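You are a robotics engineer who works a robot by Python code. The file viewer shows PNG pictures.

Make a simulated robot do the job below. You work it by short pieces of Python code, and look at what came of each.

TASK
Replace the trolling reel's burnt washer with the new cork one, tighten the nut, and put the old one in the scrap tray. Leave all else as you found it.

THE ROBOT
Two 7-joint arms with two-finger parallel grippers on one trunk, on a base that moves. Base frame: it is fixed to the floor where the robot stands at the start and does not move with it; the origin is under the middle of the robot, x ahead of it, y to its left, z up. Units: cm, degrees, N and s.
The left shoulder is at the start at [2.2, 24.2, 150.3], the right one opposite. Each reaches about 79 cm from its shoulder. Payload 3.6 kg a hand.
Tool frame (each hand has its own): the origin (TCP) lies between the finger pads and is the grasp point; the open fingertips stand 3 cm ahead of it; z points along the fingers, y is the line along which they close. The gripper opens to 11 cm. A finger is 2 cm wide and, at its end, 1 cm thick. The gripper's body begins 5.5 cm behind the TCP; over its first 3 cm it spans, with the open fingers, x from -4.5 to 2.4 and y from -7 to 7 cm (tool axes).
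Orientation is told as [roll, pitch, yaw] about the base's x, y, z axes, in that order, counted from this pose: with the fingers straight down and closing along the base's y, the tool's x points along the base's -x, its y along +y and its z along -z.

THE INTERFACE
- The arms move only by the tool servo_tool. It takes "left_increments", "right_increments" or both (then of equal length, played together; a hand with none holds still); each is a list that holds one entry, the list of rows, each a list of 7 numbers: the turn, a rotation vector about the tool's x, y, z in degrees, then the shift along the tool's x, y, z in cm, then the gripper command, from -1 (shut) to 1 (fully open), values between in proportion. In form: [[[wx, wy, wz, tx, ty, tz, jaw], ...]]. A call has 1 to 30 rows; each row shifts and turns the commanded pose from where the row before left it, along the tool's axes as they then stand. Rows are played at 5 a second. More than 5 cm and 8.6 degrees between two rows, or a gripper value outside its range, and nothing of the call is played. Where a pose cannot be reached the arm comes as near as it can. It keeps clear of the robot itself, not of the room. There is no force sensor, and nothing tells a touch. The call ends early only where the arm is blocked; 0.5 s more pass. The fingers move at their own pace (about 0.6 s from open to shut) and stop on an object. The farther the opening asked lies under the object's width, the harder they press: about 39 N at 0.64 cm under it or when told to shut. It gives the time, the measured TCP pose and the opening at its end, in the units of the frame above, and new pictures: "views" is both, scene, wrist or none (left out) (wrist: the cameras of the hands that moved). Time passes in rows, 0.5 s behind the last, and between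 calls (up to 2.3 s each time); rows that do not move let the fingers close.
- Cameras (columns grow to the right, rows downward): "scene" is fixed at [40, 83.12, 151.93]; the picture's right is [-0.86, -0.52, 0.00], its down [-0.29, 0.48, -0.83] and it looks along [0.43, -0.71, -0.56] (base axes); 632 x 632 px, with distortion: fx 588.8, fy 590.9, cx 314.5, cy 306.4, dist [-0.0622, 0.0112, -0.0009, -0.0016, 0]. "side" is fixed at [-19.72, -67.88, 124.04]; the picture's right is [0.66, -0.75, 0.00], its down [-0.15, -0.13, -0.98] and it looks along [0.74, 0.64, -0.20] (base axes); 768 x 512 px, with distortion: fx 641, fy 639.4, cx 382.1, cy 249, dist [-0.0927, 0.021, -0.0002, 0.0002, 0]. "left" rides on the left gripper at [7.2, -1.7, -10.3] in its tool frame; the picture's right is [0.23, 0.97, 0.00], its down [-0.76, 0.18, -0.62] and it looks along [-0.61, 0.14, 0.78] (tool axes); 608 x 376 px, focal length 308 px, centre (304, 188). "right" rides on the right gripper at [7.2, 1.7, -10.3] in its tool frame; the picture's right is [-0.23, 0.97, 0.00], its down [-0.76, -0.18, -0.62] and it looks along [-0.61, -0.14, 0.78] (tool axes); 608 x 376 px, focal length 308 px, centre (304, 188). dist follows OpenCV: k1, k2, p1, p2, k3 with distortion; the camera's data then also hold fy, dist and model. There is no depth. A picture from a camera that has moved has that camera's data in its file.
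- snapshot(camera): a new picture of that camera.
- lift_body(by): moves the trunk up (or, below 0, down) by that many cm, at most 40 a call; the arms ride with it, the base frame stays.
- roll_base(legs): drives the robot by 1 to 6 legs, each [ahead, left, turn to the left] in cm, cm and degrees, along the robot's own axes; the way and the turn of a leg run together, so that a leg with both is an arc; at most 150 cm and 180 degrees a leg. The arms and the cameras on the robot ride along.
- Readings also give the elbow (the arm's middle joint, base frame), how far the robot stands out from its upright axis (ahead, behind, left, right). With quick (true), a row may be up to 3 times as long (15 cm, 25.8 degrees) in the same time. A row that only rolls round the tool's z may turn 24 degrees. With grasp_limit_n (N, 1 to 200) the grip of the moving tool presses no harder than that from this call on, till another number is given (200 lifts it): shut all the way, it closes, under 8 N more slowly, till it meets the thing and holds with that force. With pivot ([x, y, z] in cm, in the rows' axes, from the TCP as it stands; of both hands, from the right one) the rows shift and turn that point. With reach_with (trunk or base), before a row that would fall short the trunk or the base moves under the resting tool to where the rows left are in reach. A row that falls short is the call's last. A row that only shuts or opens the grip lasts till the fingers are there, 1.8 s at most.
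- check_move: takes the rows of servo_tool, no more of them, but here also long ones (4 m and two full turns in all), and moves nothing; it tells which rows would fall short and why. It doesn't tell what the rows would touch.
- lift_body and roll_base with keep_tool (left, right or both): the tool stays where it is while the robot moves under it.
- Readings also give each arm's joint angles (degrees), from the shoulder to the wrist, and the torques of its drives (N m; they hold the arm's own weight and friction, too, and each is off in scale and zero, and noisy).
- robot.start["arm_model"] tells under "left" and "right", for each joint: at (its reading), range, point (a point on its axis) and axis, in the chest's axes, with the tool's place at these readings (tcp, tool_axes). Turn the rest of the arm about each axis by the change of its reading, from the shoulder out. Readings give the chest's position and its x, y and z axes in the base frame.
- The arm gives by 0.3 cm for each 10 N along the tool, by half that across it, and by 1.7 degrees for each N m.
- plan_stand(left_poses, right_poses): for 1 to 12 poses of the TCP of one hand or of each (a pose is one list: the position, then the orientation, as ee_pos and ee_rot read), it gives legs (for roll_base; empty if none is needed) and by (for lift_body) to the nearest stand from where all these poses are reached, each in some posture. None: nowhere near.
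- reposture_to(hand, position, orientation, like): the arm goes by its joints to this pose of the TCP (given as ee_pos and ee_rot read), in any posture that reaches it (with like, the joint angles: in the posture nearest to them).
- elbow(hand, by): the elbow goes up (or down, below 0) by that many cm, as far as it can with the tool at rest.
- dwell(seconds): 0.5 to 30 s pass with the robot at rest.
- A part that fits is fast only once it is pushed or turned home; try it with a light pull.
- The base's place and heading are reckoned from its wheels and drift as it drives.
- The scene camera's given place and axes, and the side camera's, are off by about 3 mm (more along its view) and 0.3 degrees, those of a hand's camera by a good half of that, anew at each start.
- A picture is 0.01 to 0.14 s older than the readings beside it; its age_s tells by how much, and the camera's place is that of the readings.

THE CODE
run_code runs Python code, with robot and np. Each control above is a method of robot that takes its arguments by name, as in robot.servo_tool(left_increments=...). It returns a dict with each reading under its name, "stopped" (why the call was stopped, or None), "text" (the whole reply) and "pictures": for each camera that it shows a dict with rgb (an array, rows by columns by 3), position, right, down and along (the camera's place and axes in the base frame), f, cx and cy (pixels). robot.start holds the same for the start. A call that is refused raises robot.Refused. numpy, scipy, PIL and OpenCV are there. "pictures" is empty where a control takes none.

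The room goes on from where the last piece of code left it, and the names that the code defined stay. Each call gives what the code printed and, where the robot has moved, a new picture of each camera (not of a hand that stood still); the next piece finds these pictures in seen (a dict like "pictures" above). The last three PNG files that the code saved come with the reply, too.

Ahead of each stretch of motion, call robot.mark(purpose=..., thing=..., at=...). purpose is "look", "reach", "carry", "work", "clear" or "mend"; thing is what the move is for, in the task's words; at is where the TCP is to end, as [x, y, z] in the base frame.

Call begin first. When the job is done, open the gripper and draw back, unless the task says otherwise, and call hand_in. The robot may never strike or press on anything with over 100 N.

Request:
begin()

```text
The code runs in /workdir/runs/start0.
clock: 0.0
left_ee_pos: [41.53, 14.47, 108.34]
left_ee_rot: [0.0, 0.0, 0.0]
left_finger_gap: 11.01
left_joint angles: [16.9, -6.2, -11.1, 89.8, 49.0, -137.0, 63.3]
left_joint torques: [12.37, -3.95, -0.17, 5.69, -0.09, -0.07, -0.05]
left_elbow: [13.75, 20.28, 121.36]
right_ee_pos: [38.11, -15.48, 105.96]
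right_ee_rot: [0.0, 0.0, 0.0]
right_finger_gap: 10.98
right_joint angles: [63.4, 33.4, -101.3, 95.3, -139.4, 79.8, -133.2]
right_joint torques: [11.91, -0.33, 6.38, 2.08, 0.09, -0.02, -0.12]
right_elbow: [26.53, -38.8, 137.35]
trunk travel left (down, up): [-61.6, 14.7]
robot x, y, heading: [-0.18, -0.37, -0.0]
stands out: [47.3, 28.3, 30.1, 45.9]
chest position: [0.22, -0.06, 150.33]
chest axes: [[1.0, 0.0, -0.0057], [0.0, 1.0, 0.0001], [0.0057, -0.0001, 1.0]]
at 0 s; pictures: scene, right, left, side
```

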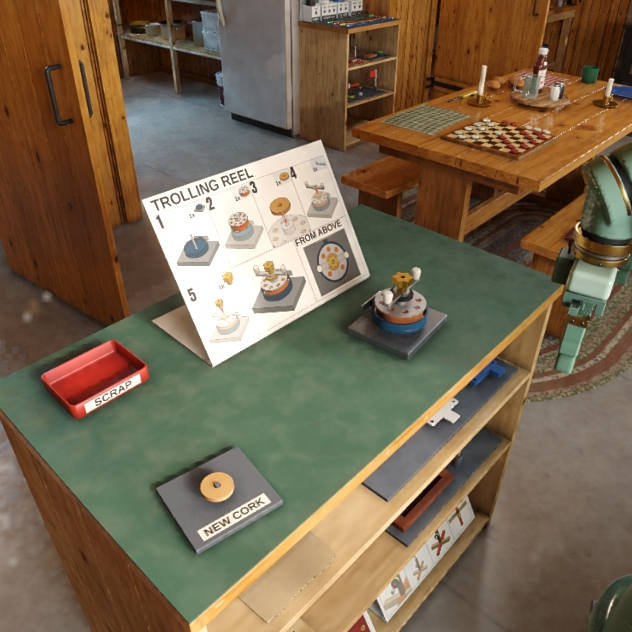

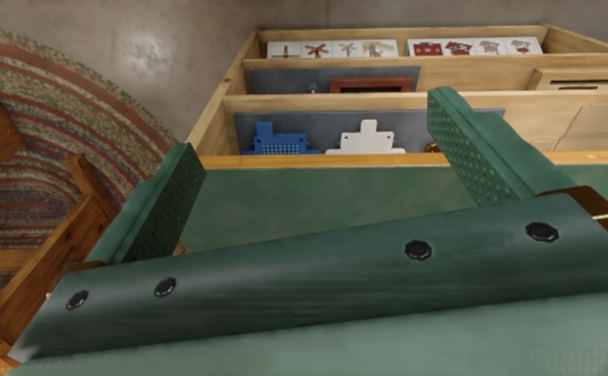

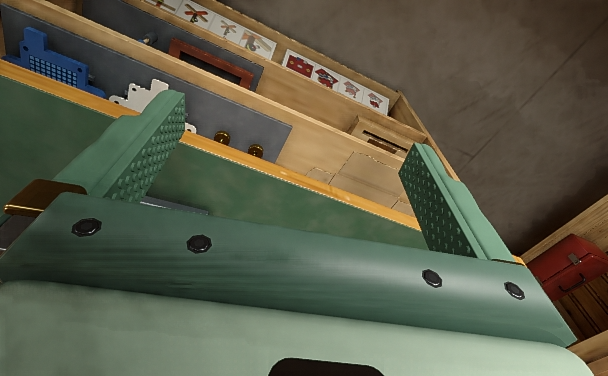

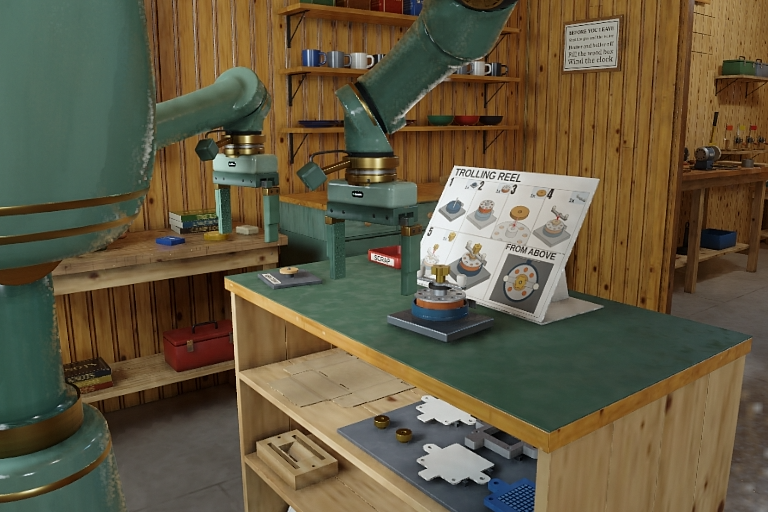

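```python
from PIL import Image
import cv2, os
print(os.getcwd(), os.listdir('.'))
print(robot.start.keys())
P=robot.start['pictures']
for k,v in P.items():
    print(k,{a:(b if a!='rgb' else b.shape) for a,b in v.items()})
print(robot.start['arm_model'])
def crop(img,box,s,name):
    im=Image.fromarray(img).crop(box); im=im.resize((int(im.width*s),int(im.height*s)),Image.LANCZOS); im.save(name)
crop(P['scene']['rgb'],(130,130,390,380),4.5,'a.png')
crop(P['scene']['rgb'],(335,250,465,370),8,'b.png')
crop(P['side']['rgb'],(370,150,620,350),5,'c.png')
```

```text
/workdir/runs/start0 ['now.json', '.link', '.new', '.mark', '.shown', 'printed.txt', 'pics']
dict_keys(['stopped', 'text', 'clock', 'left_ee_pos', 'left_ee_rot', 'left_finger_gap', 'left_joint angles', 'left_joint torques', 'left_elbow', 'right_ee_pos', 'right_ee_rot', 'right_finger_gap', 'right_joint angles', 'right_joint torques', 'right_elbow', 'trunk travel left (down, up)', 'robot x, y, heading', 'stands out', 'chest position', 'chest axes', 'pictures', 'arm_model'])
scene {'position': array([ 40.  ,  83.12, 151.93]), 'right': array([-0.8565, -0.5162,  0.    ]), 'down': array([-0.289 ,  0.4795, -0.8286]), 'along': array([ 0.4277, -0.7096, -0.5599]), 'f': 588.8, 'cx': 314.5, 'cy': 306.4, 'fy': 590.9, 'dist': array([-0.0622,  0.0112, -0.0009, -0.0016,  0.    ]), 'model': 'radial', 'age_s': 0.093, 'rgb': (632, 632, 3)}
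right {'position': array([ 31.  , -13.68, 116.36]), 'right': array([2.269e-01, 9.739e-01, 5.000e-04]), 'down': array([ 0.7621, -0.178 ,  0.6225]), 'along': array([ 0.6064, -0.1409, -0.7826]), 'f': 307.5, 'cx': 304.0, 'cy': 188.0, 'age_s': 0.039, 'rgb': (376, 608, 3)}
left {'position': array([ 34.34,  12.89, 118.59]), 'right': array([-2.268e-01,  9.739e-01,  4.000e-04]), 'down': array([0.7619, 0.1772, 0.623 ]), 'along': array([ 0.6067,  0.1416, -0.7822]), 'f': 307.5, 'cx': 304.0, 'cy': 188.0, 'age_s': 0.023, 'rgb': (376, 608, 3)}
side {'position': array([-19.72, -67.88, 124.04]), 'right': array([ 0.6577, -0.7533,  0.    ]), 'down': array([-0.1486, -0.1298, -0.9803]), 'along': array([ 0.7385,  0.6448, -0.1973]), 'f': 641.0, 'cx': 382.1, 'cy': 249.0, 'fy': 639.4, 'dist': array([-0.0927,  0.021 , -0.0002,  0.0002,  0.    ]), 'model': 'radial', 'age_s': 0.095, 'rgb': (512, 768, 3)}
{'left': {'at': [16.94, -6.19, -11.05, 89.83, 48.96, -136.97, 63.29], 'range': [[-66.0, 170.0], [-23.0, 147.0], [-147.0, 147.0], [2.0, 144.0], [-164.0, 164.0], [-164.0, 164.0], [-172.0, 172.0]], 'point': [[1.94, 17.38, 0.02], [1.94, 24.18, 0.02], [4.66, 23.17, -8.88], [13.71, 20.26, -28.75], [23.16, 18.18, -28.73], [41.44, 14.45, -22.79], [41.47, 14.45, -28.29]], 'axis': [[0.0, -1.0, 0.0001], [0.9565, 0.0, 0.2918], [-0.2901, 0.108, 0.9509], [-0.2143, -0.9757, 0.0454], [-0.9336, 0.1909, -0.3033], [-0.7764, -0.3891, 0.4958], [-0.0057, 0.0001, 1.0]], 'slides': [False, False, False, False, False, False, False], 'tcp': [41.55, 14.44, -41.79], 'tool_axes': [[-1.0, 0.0, -0.0057], [0.0, 1.0, -0.0001], [0.0057, -0.0001, -1.0]]}, 'right': {'at': [63.38, 33.42, -101.29, 95.25, -139.37, 79.82, -133.17], 'range': [[-66.0, 170.0], [-23.0, 147.0], [-147.0, 147.0], [2.0, 144.0], [-164.0, 164.0], [-164.0, 164.0], [-172.0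, 172.0]], 'point': [[1.94, -17.36, 0.03], [1.94, -24.16, 0.03], [8.93, -29.32, -3.47], [26.38, -38.96, -12.85], [31.65, -32.36, -17.56], [38.02, -15.41, -25.02], [38.05, -15.41, -30.52]], 'axis': [[0.0, -1.0, 0.0001], [-0.4478, -0.0001, -0.8941], [0.7463, -0.5507, -0.3737], [0.5355, 0.1634, 0.8286], [0.3252, 0.8655, -0.3809], [-0.6287, 0.5925, -0.5037], [0.0055, 0.0, -1.0]], 'slides': [False, False, False, False, False, False, False], 'tcp': [38.13, -15.41, -44.02], 'tool_axes': [[-1.0, 0.0001, -0.0055], [0.0001, 1.0, 0.0], [0.0055, 0.0, -1.0]]}}
at 0 s; pictures: a.png, b.png, c.png
```

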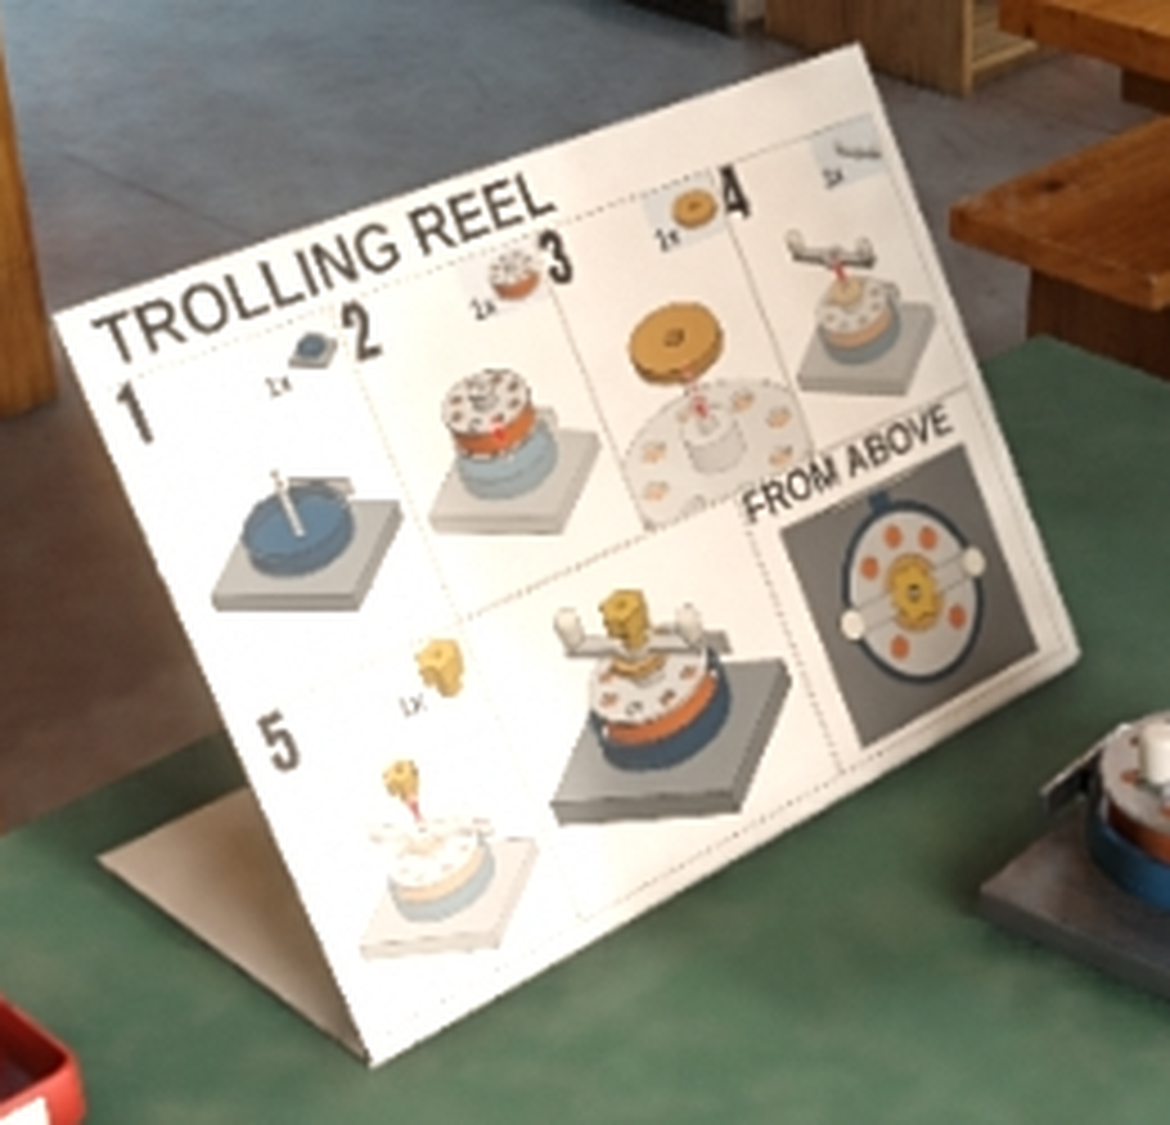

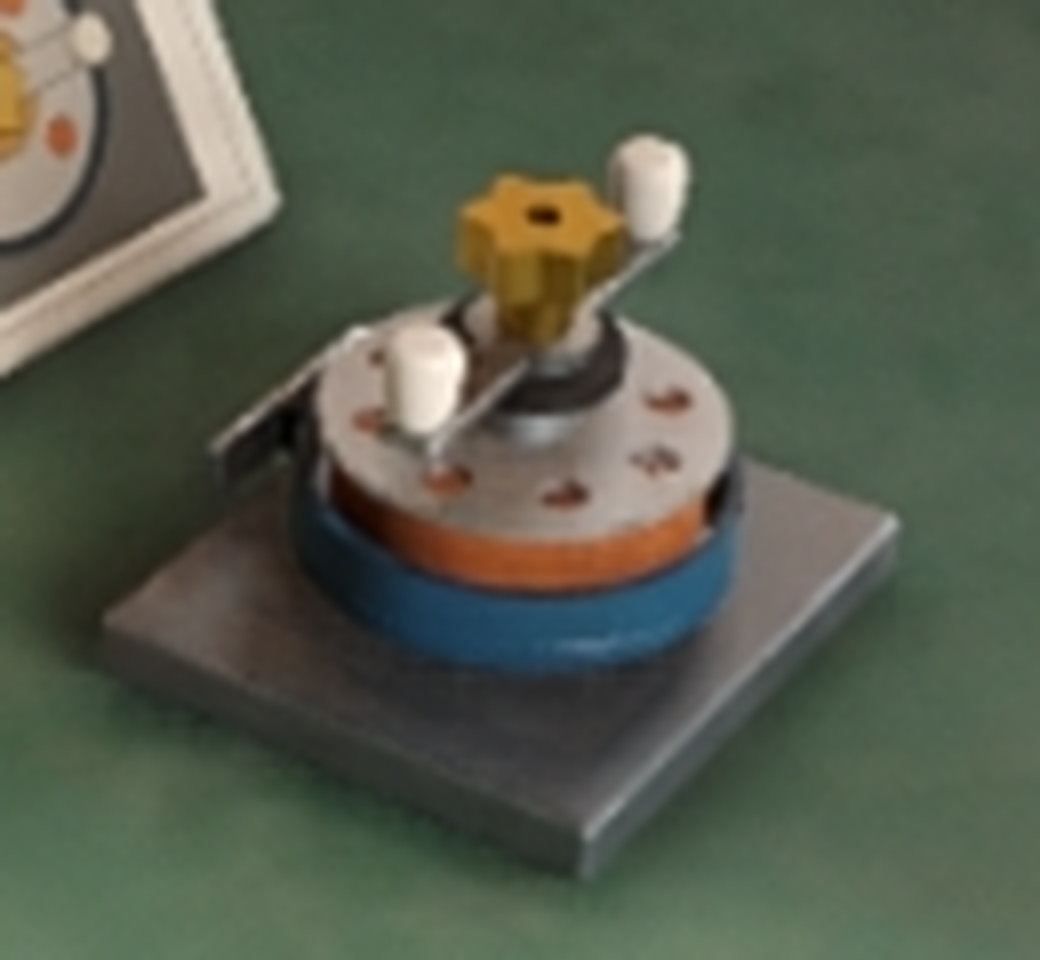

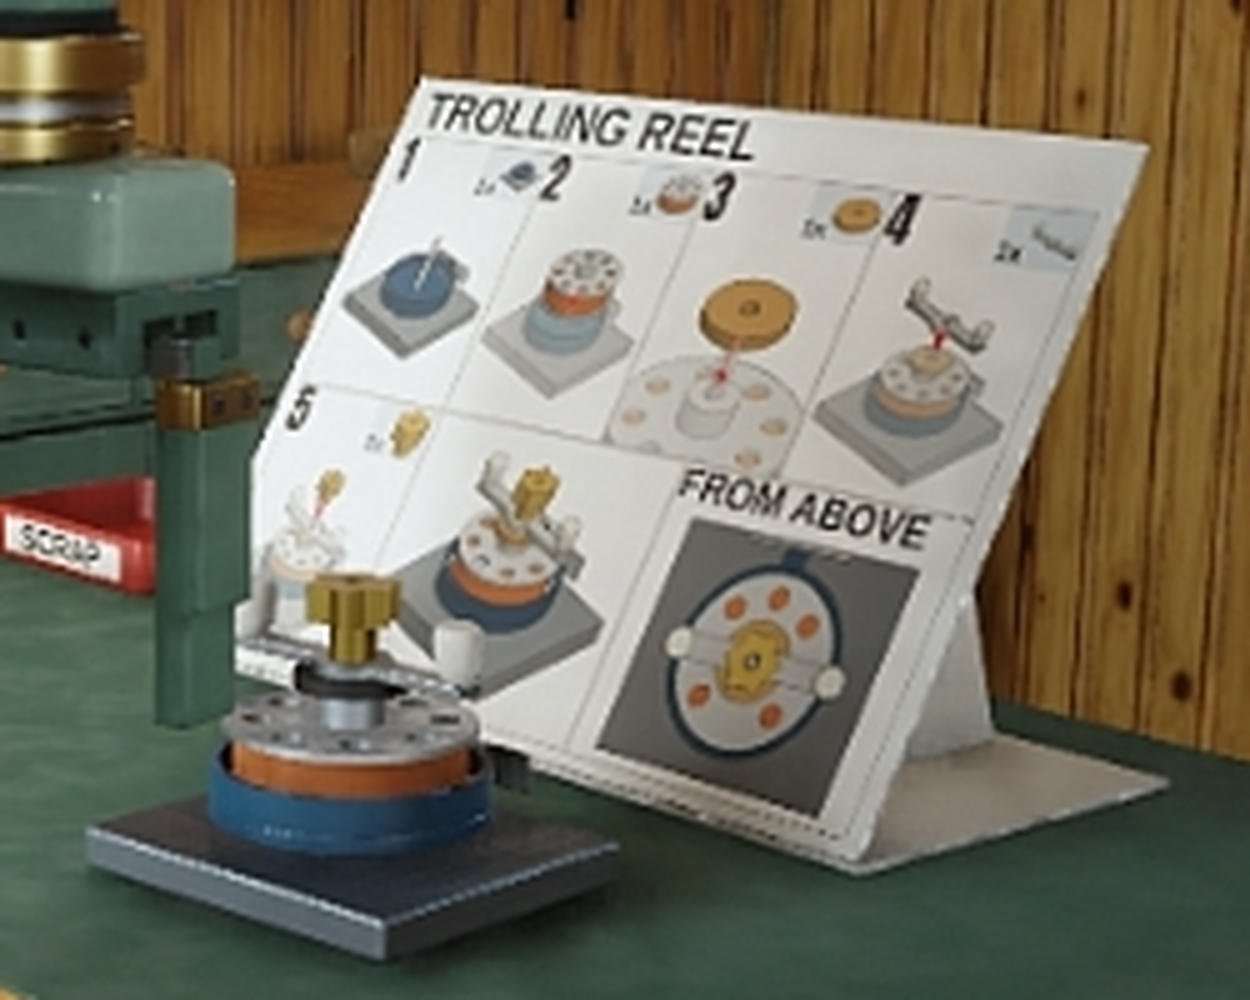

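```python
from PIL import ImageDraw
from scipy.spatial.transform import Rotation as Rot
from scipy.optimize import least_squares
def Kof(c): return np.array([[c['f'],0,c['cx']],[0,c.get('fy',c['f']),c['cy']],[0,0,1.]])
def Rof(c): return np.array([c['right'],c['down'],c['along']],float)
def ray(c,u,v):
    d=c.get('dist',np.zeros(5))
    p=cv2.undistortPoints(np.array([[[u,v]]],float),Kof(c),np.array(d,float))[0,0]
    r=Rof(c).T@np.array([p[0],p[1],1]); return r/np.linalg.norm(r)
def proj(c,X):
    X=np.atleast_2d(np.array(X,float)); Y=(X-c['position'])@Rof(c).T
    p,_=cv2.projectPoints(Y,np.zeros(3),np.zeros(3),Kof(c),np.array(c.get('dist',np.zeros(5)),float))
    return p[:,0,:]
def onz(c,u,v,z):
    r=ray(c,u,v); t=(z-c['position'][2])/r[2]; return c['position']+t*r
def tri(obs):
    A=np.zeros((3,3));b=np.zeros(3)
    for c,u,v in obs:
        r=ray(c,u,v);M=np.eye(3)-np.outer(r,r);A+=M;b+=M@c['position']
    X=np.linalg.solve(A,b)
    return X,[np.round(proj(c,X)[0]-[u,v],2) for c,u,v in obs]
def zoom(c,box,s,name,pts=None,grid=10,lines=None,gamma=1.0):
    img=c['rgb'] if isinstance(c,dict) else c
    if gamma!=1: img=(255*(img/255.)**gamma).astype(np.uint8)
    im=Image.fromarray(img).crop(box); im=im.resize((int(im.width*s),int(im.height*s)),Image.BICUBIC)
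    d=ImageDraw.Draw(im)
    T=lambda u,v:((u-box[0]+.5)*s,(v-box[1]+.5)*s)
    if grid:
        for u in range((box[0]//grid+1)*grid,box[2],grid):
            x,_=T(u,0); d.line([(x,0),(x,8)],fill='yellow'); d.text((x+2,8),str(u),fill='yellow')
        for v in range((box[1]//grid+1)*grid,box[3],grid):
            _,y=T(0,v); d.line([(0,y),(8,y)],fill='yellow'); d.text((10,y-4),str(v),fill='yellow')
    if pts is not None:
        for p in pts:
            x,y=T(*p); d.ellipse([x-2,y-2,x+2,y+2],outline='cyan')
    if lines is not None:
        for L in lines:
            d.line([T(*p) for p in L],fill='magenta')
    im.save(name)
S=P['scene'];D=P['side']
zoom(S,(340,255,455,370),10,'a.png')
zoom(D,(380,250,500,350),10,'b.png')
zoom(S,(150,435,295,565),8,'c.png')
```

```text
at 0 s; pictures: a.png, b.png, c.png
```

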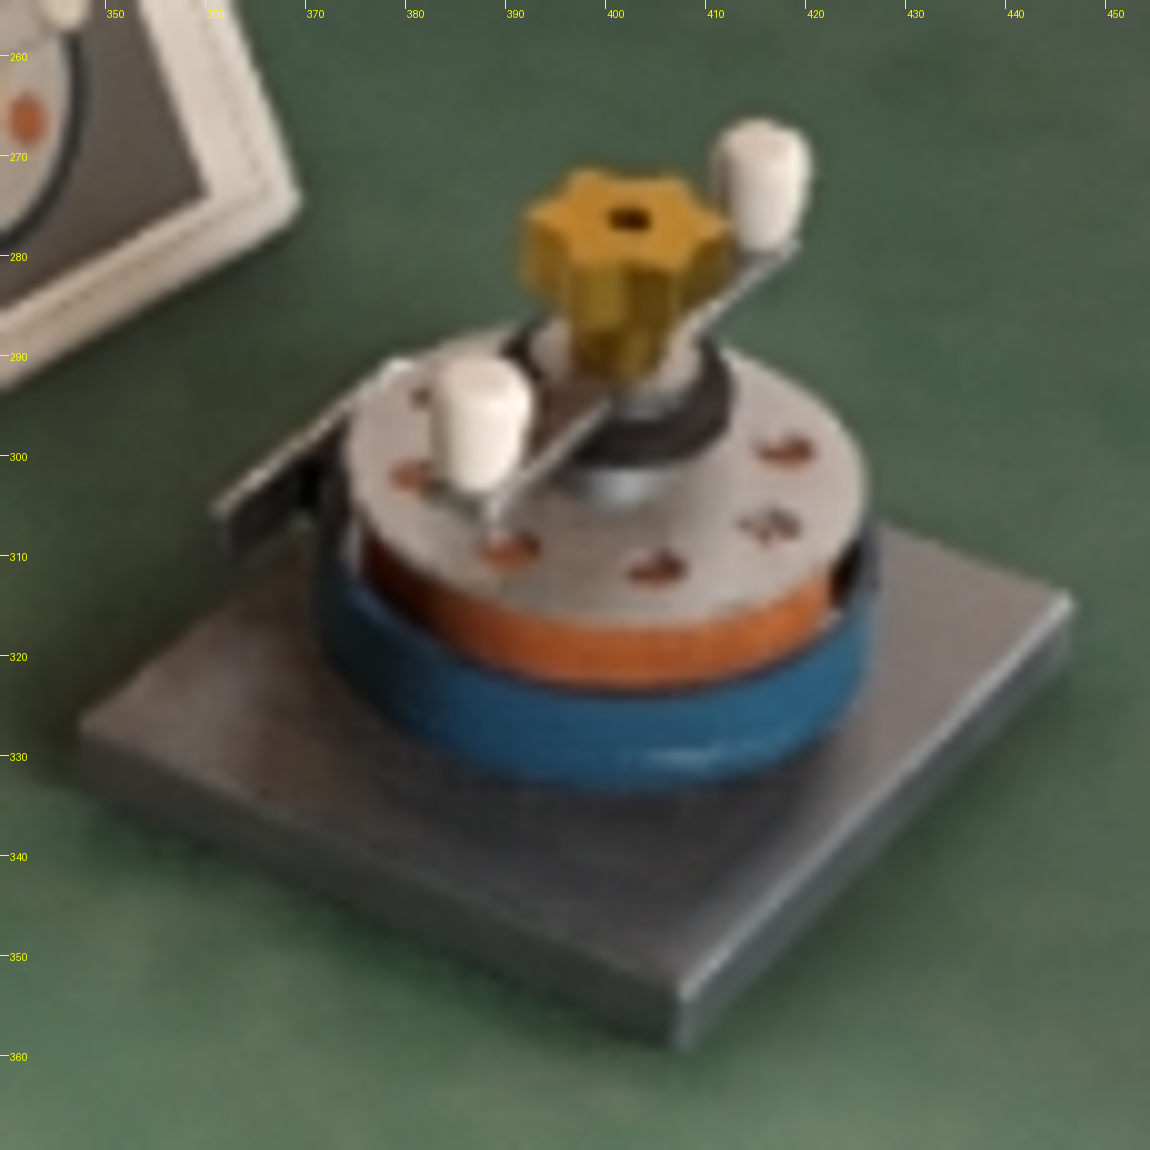

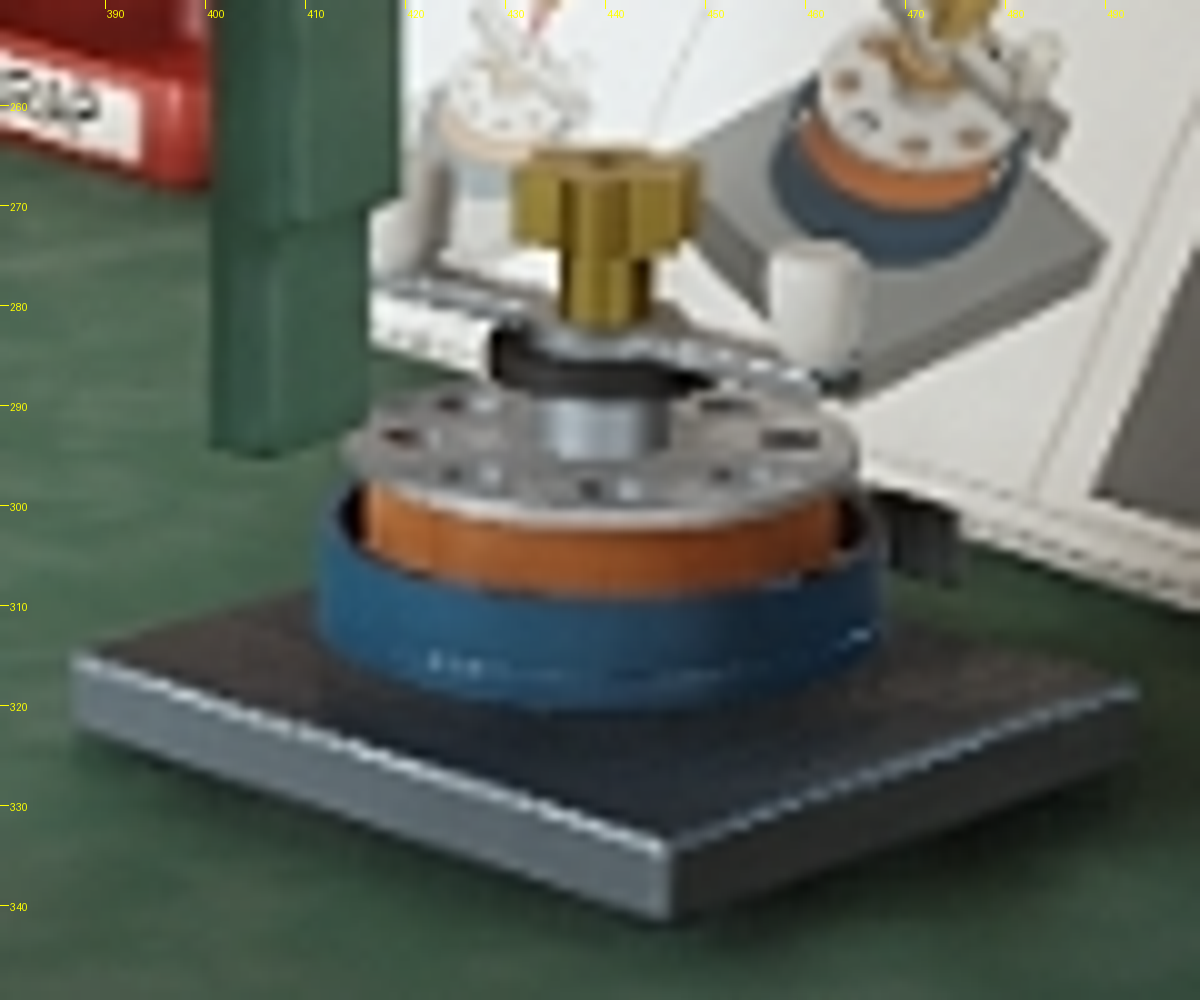

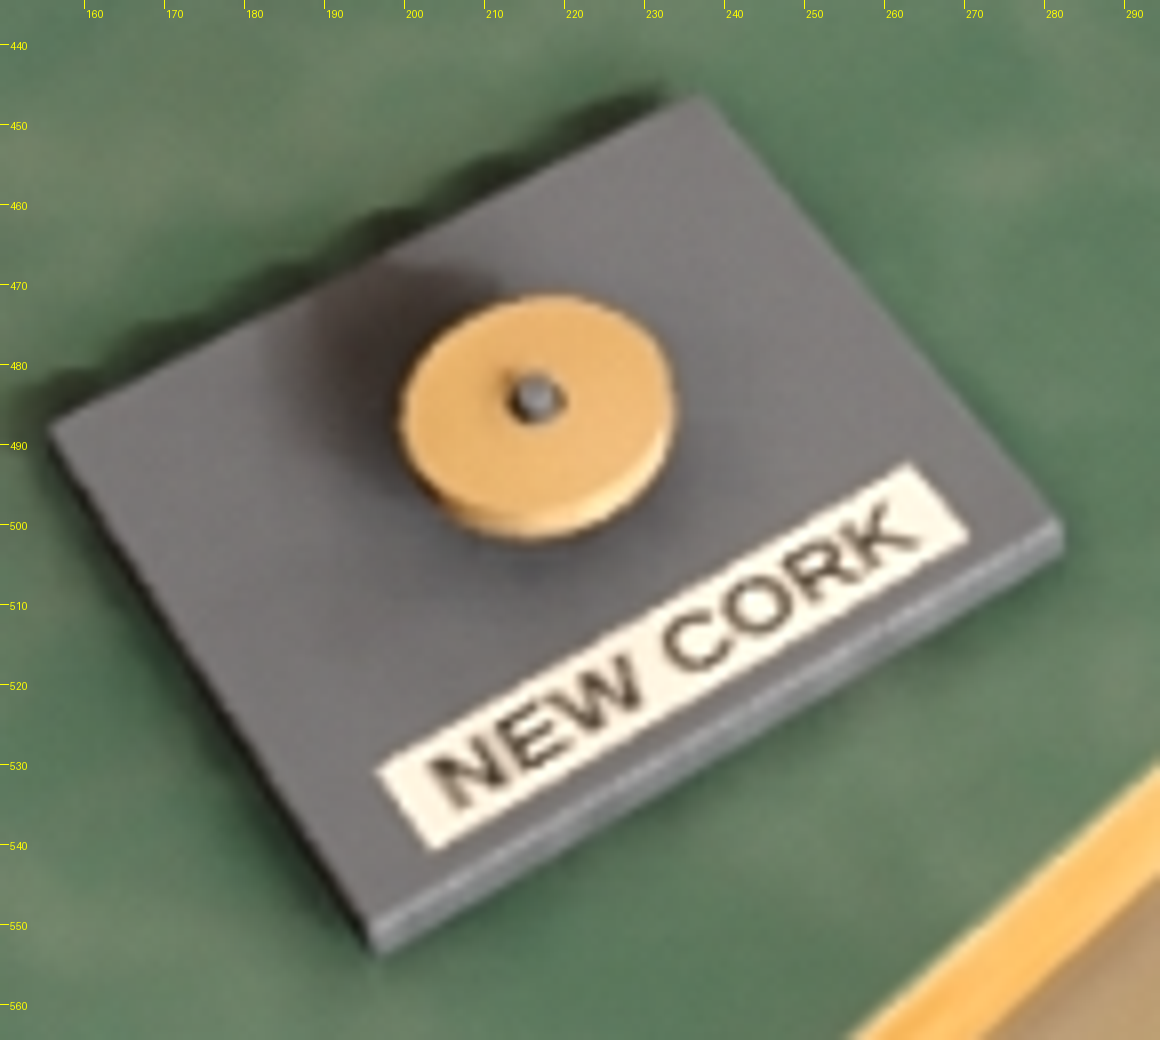

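```python
np.set_printoptions(precision=2,suppress=True,linewidth=150)
def t2(n,a,b): 
    X,e=tri([(S,*a),(D,*b)]); print(n,X,e); return X
t2('nut top',(402.4,276.3),(440.2,265.5))
t2('plate top corner A (near robot,+y)',(407.8,353.5),(387,315.3))
t2('plate bot corner A',(407.6,359.3),(387,322))
t2('plate top corner B (near robot,-y)',(446.6,314.6),(446,334.7))
t2('plate bot corner B',(446,319.8),(446,341.7))
t2('knob R top',(415.8,269),(461.3,274.7))
t2('bench corner',(563,286),(549,433))
t2('bench corner2',(190,624),(224.5,277))
t2('card tl',(142,199.5),(454,165.5))
t2('card tr',(320.5,139.5),(599.5,179))
t2('card br',(369.5,275),(541.5,323.5))
t2('cork pin',(216.4,483.7),(289,267))
zoom(D,(250,255,335,300),14,'a.png')
zoom(S,(30,330,160,430),8,'b.png')
zoom(D,(340,235,420,285),12,'c.png')
```

```text
nut top [72.67 -1.21 98.14] [array([-0.02, -0.01]), array([-0.04,  0.03])]
plate top corner A (near robot,+y) [67.19  6.75 88.39] [array([0.1 , 0.34]), array([ 0.19, -0.24])]
plate bot corner A [67.13  6.69 87.11] [array([0.09, 0.31]), array([ 0.17, -0.22])]
plate top corner B (near robot,-y) [65.59 -7.9  88.34] [array([0.15, 0.52]), array([ 0.34, -0.45])]
plate bot corner B [65.56 -7.96 87.11] [array([0.16, 0.54]), array([ 0.37, -0.47])]
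knob R top [72.14 -6.2  97.3 ] [array([-0.03, -0.08]), array([-0.09,  0.1 ])]
bench corner [ 49.05 -35.47  85.59] [array([-0.26, -0.73]), array([-0.91,  1.03])]
bench corner2 [69.38 61.42 86.34] [array([-0.28, -0.6 ]), array([-0.26,  0.14])]
card tl [109.58  21.87 113.2 ] [array([-0.15, -0.77]), array([-0.23,  0.49])]
card tr [100.04 -18.9  113.09] [array([-0.03, -0.52]), array([-0.23,  0.54])]
card br [ 85.66 -15.46  86.95] [array([0.06, 0.35]), array([ 0.19, -0.31])]
cork pin [77.28 46.33 89.75] [array([-0.4 , -0.99]), array([-0.45,  0.38])]
at 0 s; pictures: a.png, b.png, c.png
```

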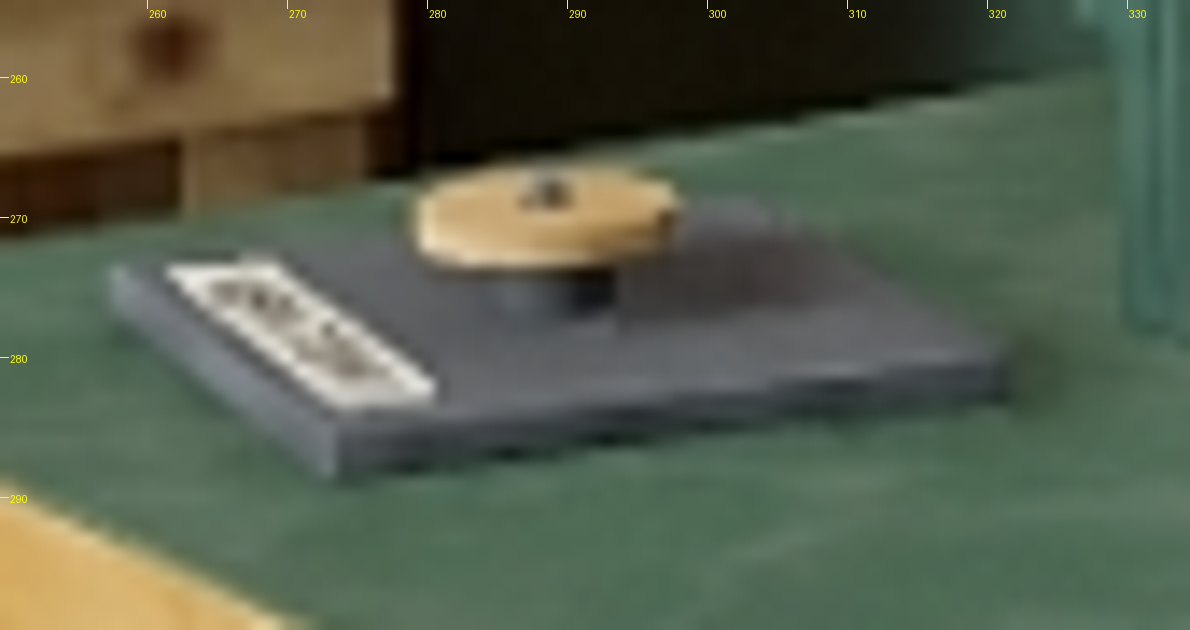

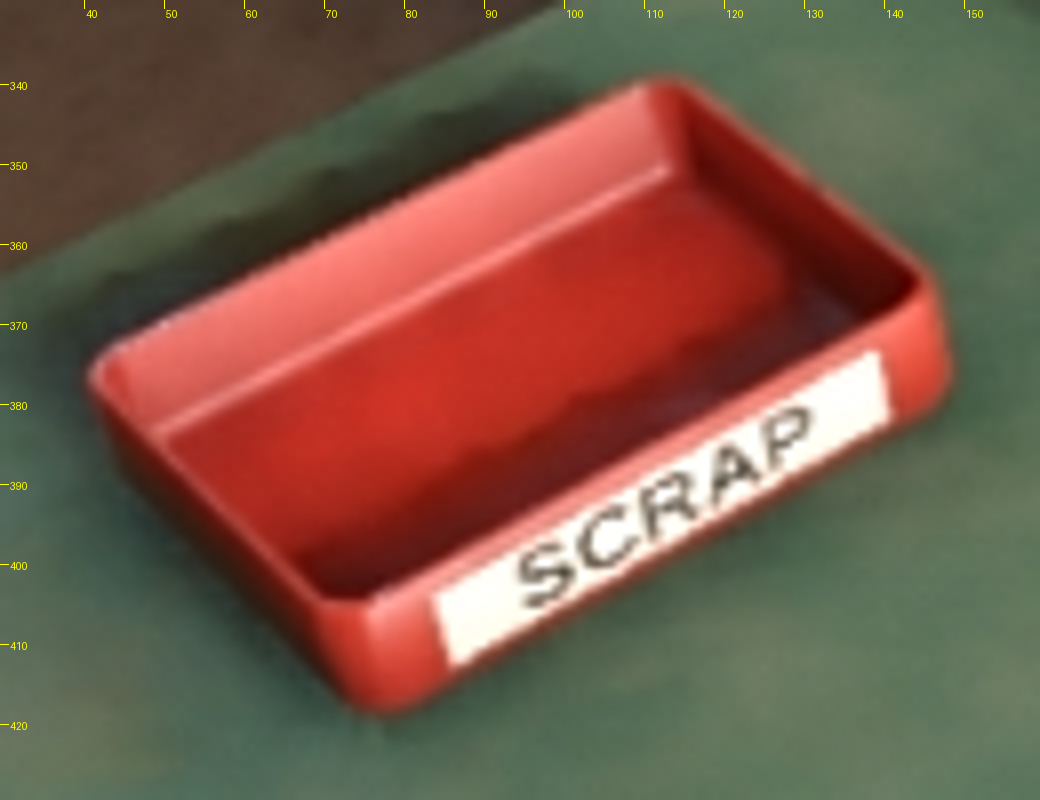

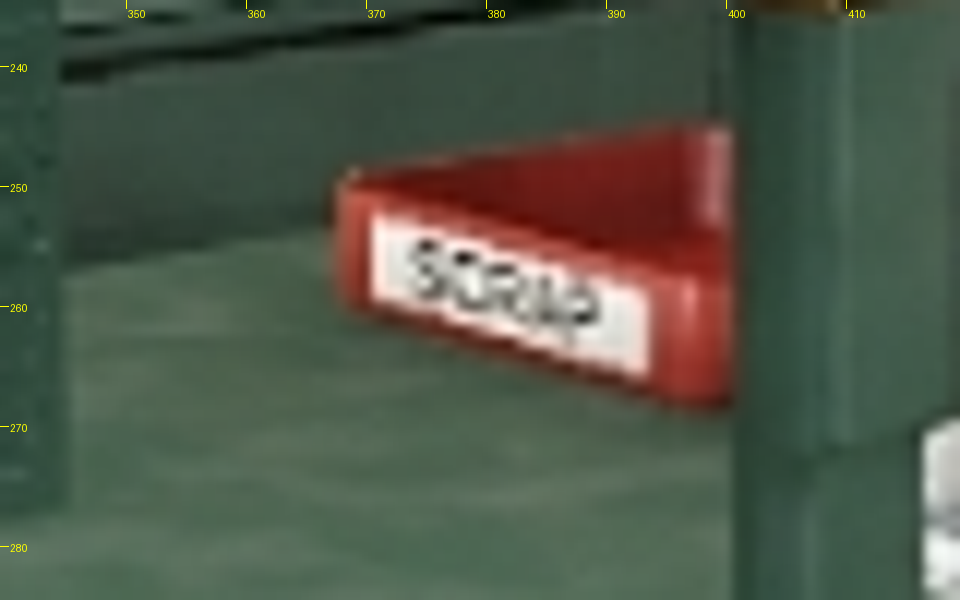

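```python
t2('label tl',(83.8,403.6),(370.5,252.2))
t2('label tr',(139.2,373),(393.6,258.7))
t2('label br',(140.8,382),(393.6,266))
t2('label bl',(85.8,412.8),(370.5,259))
t2('cork plate near -y top',(282,499.8),(273.5,284.8))
t2('cork plate near +y top',(196,550),(257.3,273.5))
t2('cork plate far -y top',(237,445.8),(321.5,279.5))
t2('cork top',(216.4,484.3),(288.6,268.7))
for uv in [(39,376),(113,337),(148,365),(72,407)]: print(onz(S,*uv,89.7))
for uv in [(0,379),(358,205),(563,286),(190,624),(152,321),(213,367)]: print(onz(S,*uv,86.8))
print('knob L',onz(S,387.6,293.3,97.3),'knobR',onz(S,415.8,269,97.3))
for uv in [(392,277.5),(397,271.5),(407.5,272),(412.6,276.5),(407,281),(396.3,281.3)]:
    X=onz(S,*uv,98.14); d=X-[72.67,-1.21,98.14]; print(X,np.hypot(d[0],d[1]),np.degrees(np.arctan2(d[1],d[0])))
L=[[72.7,-1.2,97,0,0,0],[72.7,-1.2,108,0,0,0],[77.3,46.3,91.5,0,0,0],[77.3,46.3,100,0,0,0]]
Rr=[[72.7,-1.2,99,0,0,0],[72.7,-1.2,110,0,0,0],[72.7,-1.2,99,0,0,120],[72.7,-1.2,99,0,0,-120]]
print(robot.plan_stand(left_poses=L,right_poses=Rr))
print(robot.plan_stand(left_poses=L+[[103,43,91,0,0,0]],right_poses=Rr))
print(robot.plan_stand(left_poses=L+[[103,43,91,0,-30,0]],right_poses=Rr))
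```

```text
label tl [104.58  44.85  89.32] [array([-0.19, -0.55]), array([-0.23,  0.26])]
label tr [102.53  35.04  89.27] [array([-0.19, -0.54]), array([-0.25,  0.3 ])]
label br [102.58  35.08  87.34] [array([-0.2 , -0.57]), array([-0.26,  0.31])]
label bl [104.66  44.93  87.43] [array([-0.21, -0.62]), array([-0.26,  0.29])]
cork plate near -y top [69.45 42.64 87.56] [array([-0.33, -0.7 ]), array([-0.37,  0.26])]
cork plate near +y top [74.19 54.41 87.53] [array([0.03, 0.18]), array([ 0.05, -0.07])]
cork plate far -y top [80.23 38.18 87.56] [array([-0.08, -0.11]), array([-0.08,  0.05])]
cork top [77.27 46.32 89.43] [array([-0.04, -0.  ]), array([-0.03, -0.  ])]
[115.44  44.61  89.7 ]
[112.99  30.83  89.7 ]
[102.19  33.22  89.7 ]
[105.03  46.62  89.7 ]
[124.04  46.87  86.8 ]
[104.58 -46.42  86.8 ]
[ 48.77 -33.02  86.8 ]
[69.1  61.61 86.8 ]
[113.79  20.88  86.8 ]
[95.12 25.45 86.8 ]
knob L [73.05  3.98 97.3 ] knobR [72.12 -6.15 97.3 ]
[74.07  0.14 98.14] 1.9431650913317222 44.00695924121765
[74.17 -2.21 98.14] 1.8014256042563812 -33.649288130755984
[72.48 -3.02 98.14] 1.8245677127335354 -95.87121421448572
[71.08 -2.06 98.14] 1.8007043939981933 -151.7866746927799
[71.32 -0.15 98.14] 1.7144327404443636 141.77819301676433
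[72.89  0.91 98.14] 2.132940537524566 84.17146130707707
{'stopped': None, 'text': 'legs: [[30.0, 0.0, 0.0]]\nby: -30.0', 'legs': [[30.0, 0.0, 0.0]], 'by': -30.0, 'pictures': {}}
{'stopped': None, 'text': 'legs: [[37.5, 22.5, 0.0], [0.0, 0.0, -30.0]]\nby: -20.0', 'legs': [[37.5, 22.5, 0.0], [0.0, 0.0, -30.0]], 'by': -20.0, 'pictures': {}}
{'stopped': None, 'text': 'legs: [[30.0, 15.0, 0.0], [0.0, 0.0, -15.0]]\nby: -40.0', 'legs': [[30.0, 15.0, 0.0], [0.0, 0.0, -15.0]], 'by': -40.0, 'pictures': {}}
at 0 s; pictures: scene, side
```

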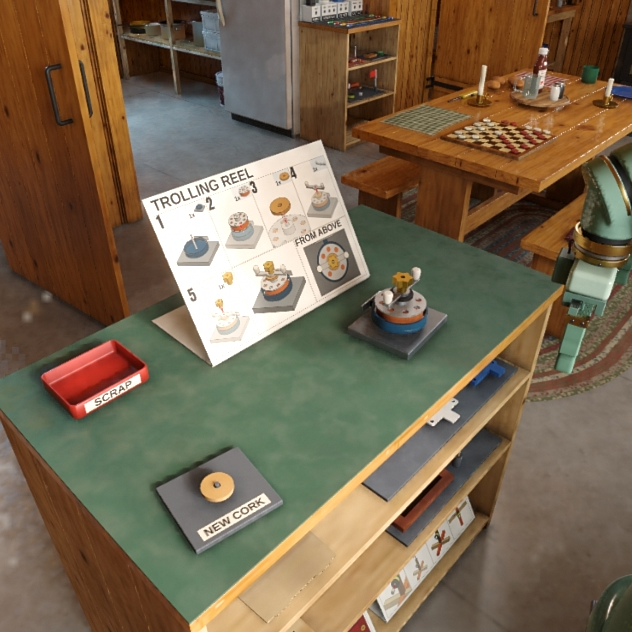

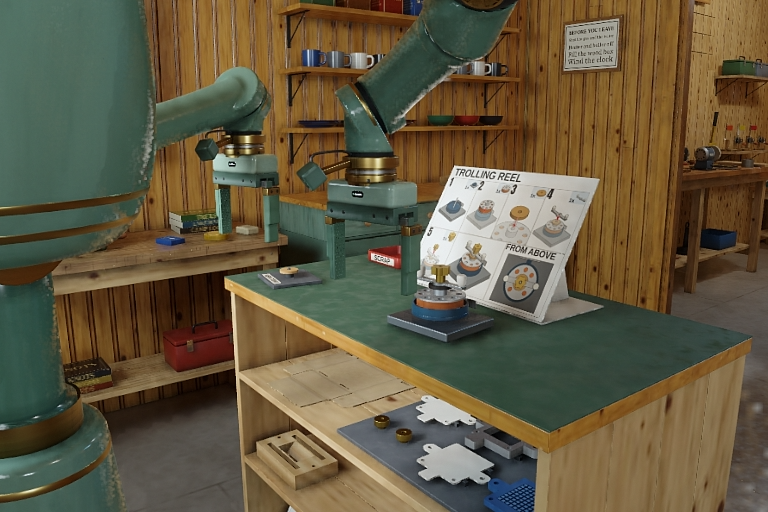

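```python
for x in [80,90,95,100,105,110,120]:
    r=robot.plan_stand(left_poses=[[x,20,100,0,0,0]],right_poses=[[x-8,-20,100,0,0,0]]); print(x,r['text'].replace('\n',' '))
for p in [[108.9,38.8,92,0,0,0],[108.9,38.8,92,0,-30,0],[108.9,38.8,92,0,-45,0],[108.9,38.8,92,0,30,0]]:
    r=robot.plan_stand(left_poses=[p]); print(p,r['text'].replace('\n',' '))
AM=robot.start['arm_model']
R0=np.array([[-1,0,0],[0,1,0],[0,0,-1.]]).T
def Rrpy(r): return Rot.from_euler('xyz',r,degrees=True).as_matrix()@R0
def rpyR(R): return Rot.from_matrix(R@R0.T).as_euler('xyz',degrees=True)
def fk(h,q,allp=False):
    m=AM[h]; R=np.eye(3); t=np.zeros(3); pts=[]
    for i in range(7):
        a=np.array(m['axis'][i]); a=a/np.linalg.norm(a); p=np.array(m['point'][i])
        pts.append(R@p+t)
        Ri=Rot.from_rotvec(a*np.radians(q[i]-m['at'][i])).as_matrix()
        t=R@(p-Ri@p)+t; R=R@Ri
    X=R@np.array(m['tcp'])+t; Rt=R@np.array(m['tool_axes']).T
    return (X,Rt,np.array(pts)) if allp else (X,Rt)
print(fk('left',AM['left']['at']), fk('left',np.zeros(7),True))
print(fk('right',np.zeros(7),True))
print(robot.check_move(right_increments=[[[0,0,0,-15,0,0,1]]])['text'])
print(robot.check_move(right_increments=[[[0,0,0,-34,14,7,1]]])['text'])
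```

```text
80 legs: [[30.0, 0.0, 0.0]] by: -20.0
90 legs: [[37.5, 22.5, 0.0], [0.0, 0.0, -15.0]] by: -30.0
95 legs: [[37.5, 22.5, 0.0], [0.0, 0.0, -15.0]] by: -40.0
100 legs: [[37.5, 22.5, 0.0], [0.0, 0.0, -15.0]] by: -40.0
105 legs: None by: None
110 legs: None by: None
120 legs: None by: None
[108.9, 38.8, 92, 0, 0, 0] legs: [[37.5, 22.5, 0.0], [0.0, 0.0, -30.0]] by: -40.0
[108.9, 38.8, 92, 0, -30, 0] legs: [[37.5, 22.5, 0.0], [0.0, 0.0, -15.0]] by: -40.0
[108.9, 38.8, 92, 0, -45, 0] legs: [[37.5, 22.5, 0.0]] by: -40.0
[108.9, 38.8, 92, 0, 30, 0] legs: [[37.5, 37.5, 0.0], [0.0, 0.0, -60.0]] by: -50.0
(array([ 41.55,  14.44, -41.79]), array([[-1.  ,  0.  ,  0.01],
       [ 0.  ,  1.  , -0.  ],
       [-0.01, -0.  , -1.  ]])) (array([  1.98,  24.16, -78.98]), array([[-1., -0.,  0.],
       [-0.,  1., -0.],
       [-0., -0., -1.]]), array([[  1.94,  17.38,   0.02],
       [  1.94,  24.18,   0.02],
       [  1.95,  24.18,  -9.34],
       [  4.87,  24.18, -31.17],
       [  1.95,  24.17, -40.4 ],
       [  1.97,  24.17, -59.98],
       [  1.97,  24.17, -65.48]]))
(array([  1.98, -24.15, -78.98]), array([[-1.,  0.,  0.],
       [ 0.,  1.,  0.],
       [-0.,  0., -1.]]), array([[  1.94, -17.36,   0.03],
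       [  1.94, -24.16,   0.03],
       [  1.94, -24.16,  -9.34],
       [  4.87, -24.16, -31.17],
       [  1.95, -24.16, -40.4 ],
       [  1.96, -24.15, -59.98],
       [  1.97, -24.15, -65.48]]))
every row is in reach
right hand would fall short: row 1 (row 1: joint 7 at its end (1 is at the shoulder); short by 20.9 cm and 0.0 degrees; no clear posture reaches the last pose from here; it does with the base 20.0 cm ahead and 0.0 to the left and the trunk moved by -30.0; with reach_with the robot looks for a place from which the rows are in reach)
at 0 s; pictures: scene, side
```

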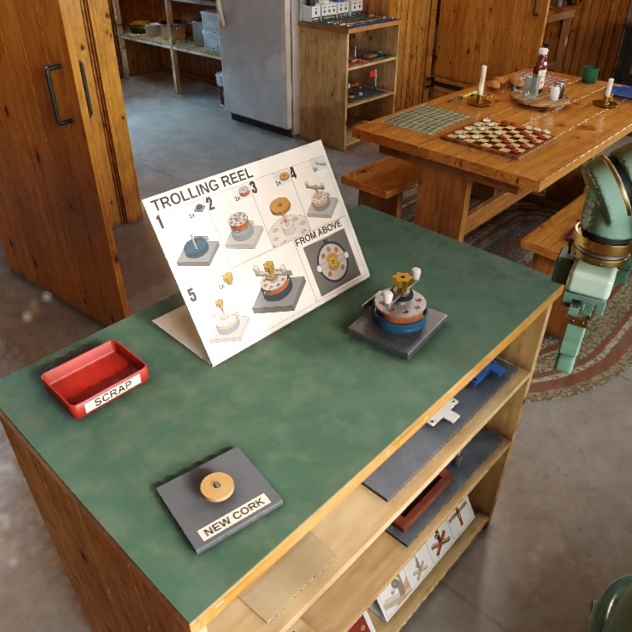

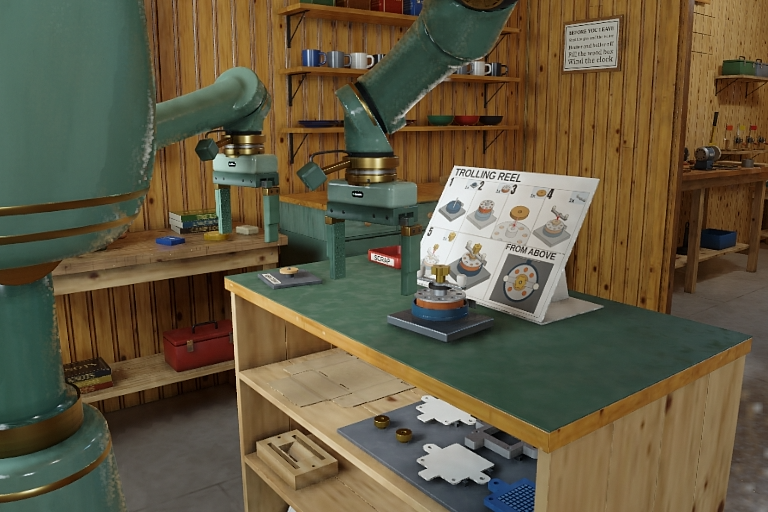

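```python
LOG=[]
def show(r):
    print('stopped',r['stopped'],'| t',r.get('clock'))
    for h in ('left','right'):
        print(h,np.array(r[h+'_ee_pos']),np.array(r[h+'_ee_rot']),'gap',r[h+'_finger_gap'],'q',np.array(r[h+'_joint angles']),'tau',np.array(r[h+'_joint torques']),'el',np.array(r[h+'_elbow']))
    print('base',r['robot x, y, heading'],'chest',r['chest position'])
robot.mark(purpose='reach',thing='the nut of the trolling reel',at=[61.8,-15.9,106])
r=robot.lift_body(by=-20,keep_tool='both'); LOG.append(r); print(r['text'])
if r['stopped'] is None and min(r['left_ee_pos'][2],r['right_ee_pos'][2])>104.5:
    r=robot.roll_base(legs=[[30.0,21.5,-25]]); LOG.append(r); print(r['text'])
```

```text
clock: 1.0
left_ee_pos: [41.53, 14.44, 108.38]
left_ee_rot: [-0.1, 0.0, 0.0]
left_finger_gap: 11.01
left_joint angles: [17.2, -7.8, -9.6, 91.7, 50.1, -141.3, 64.8]
left_joint torques: [12.69, -4.1, -0.77, 5.55, -0.14, -0.01, -0.11]
left_elbow: [13.87, 19.47, 120.17]
left hand out of reach, approached as far as the arm can: row 1
right_ee_pos: [38.21, -15.36, 106.05]
right_ee_rot: [0.0, 0.0, 0.0]
right_finger_gap: 10.98
right_joint angles: [64.9, 34.3, -101.1, 97.4, -139.1, 81.3, -133.1]
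right_joint torques: [11.5, -0.14, 6.57, 1.68, 0.09, -0.12, -0.14]
right_elbow: [26.63, -39.47, 136.74]
trunk travel left (down, up): [-60.4, 15.9]
robot x, y, heading: [-0.18, -0.37, -0.0]
stands out: [47.3, 28.3, 30.2, 46.3]
chest position: [0.29, -0.05, 149.2]
chest axes: [[1.0, 0.0, -0.0069], [0.0, 1.0, 0.0], [0.0069, 0.0, 1.0]]
clock: 5.7
left_ee_pos: [78.28, 10.45, 108.24]
left_ee_rot: [-0.1, 0.0, -25.0]
left_finger_gap: 11.01
left_joint angles: [18.0, -3.7, -13.9, 91.6, 55.8, -141.4, 69.6]
left_joint torques: [12.31, -3.36, 0.07, 5.98, -0.13, -0.03, -0.02]
left_elbow: [56.54, 28.21, 120.32]
right_ee_pos: [62.61, -15.11, 106.06]
right_ee_rot: [0.0, 0.0, -25.1]
right_finger_gap: 10.98
right_joint angles: [64.7, 34.1, -101.2, 97.2, -139.1, 81.2, -133.1]
right_joint torques: [11.76, 0.06, 6.41, 1.88, 0.06, -0.13, -0.11]
right_elbow: [42.29, -31.94, 136.65]
trunk travel left (down, up): [-60.5, 15.8]
robot x, y, heading: [34.29, 15.2, -25.1]
stands out: [47.1, 30.8, 29.8, 46.3]
chest position: [34.68, 14.92, 149.22]
chest axes: [[0.9064, -0.4225, -0.0062], [0.4225, 0.9064, 0.0005], [0.0054, -0.003, 1.0]]
at 6 s; pictures: scene, right, left, side
```

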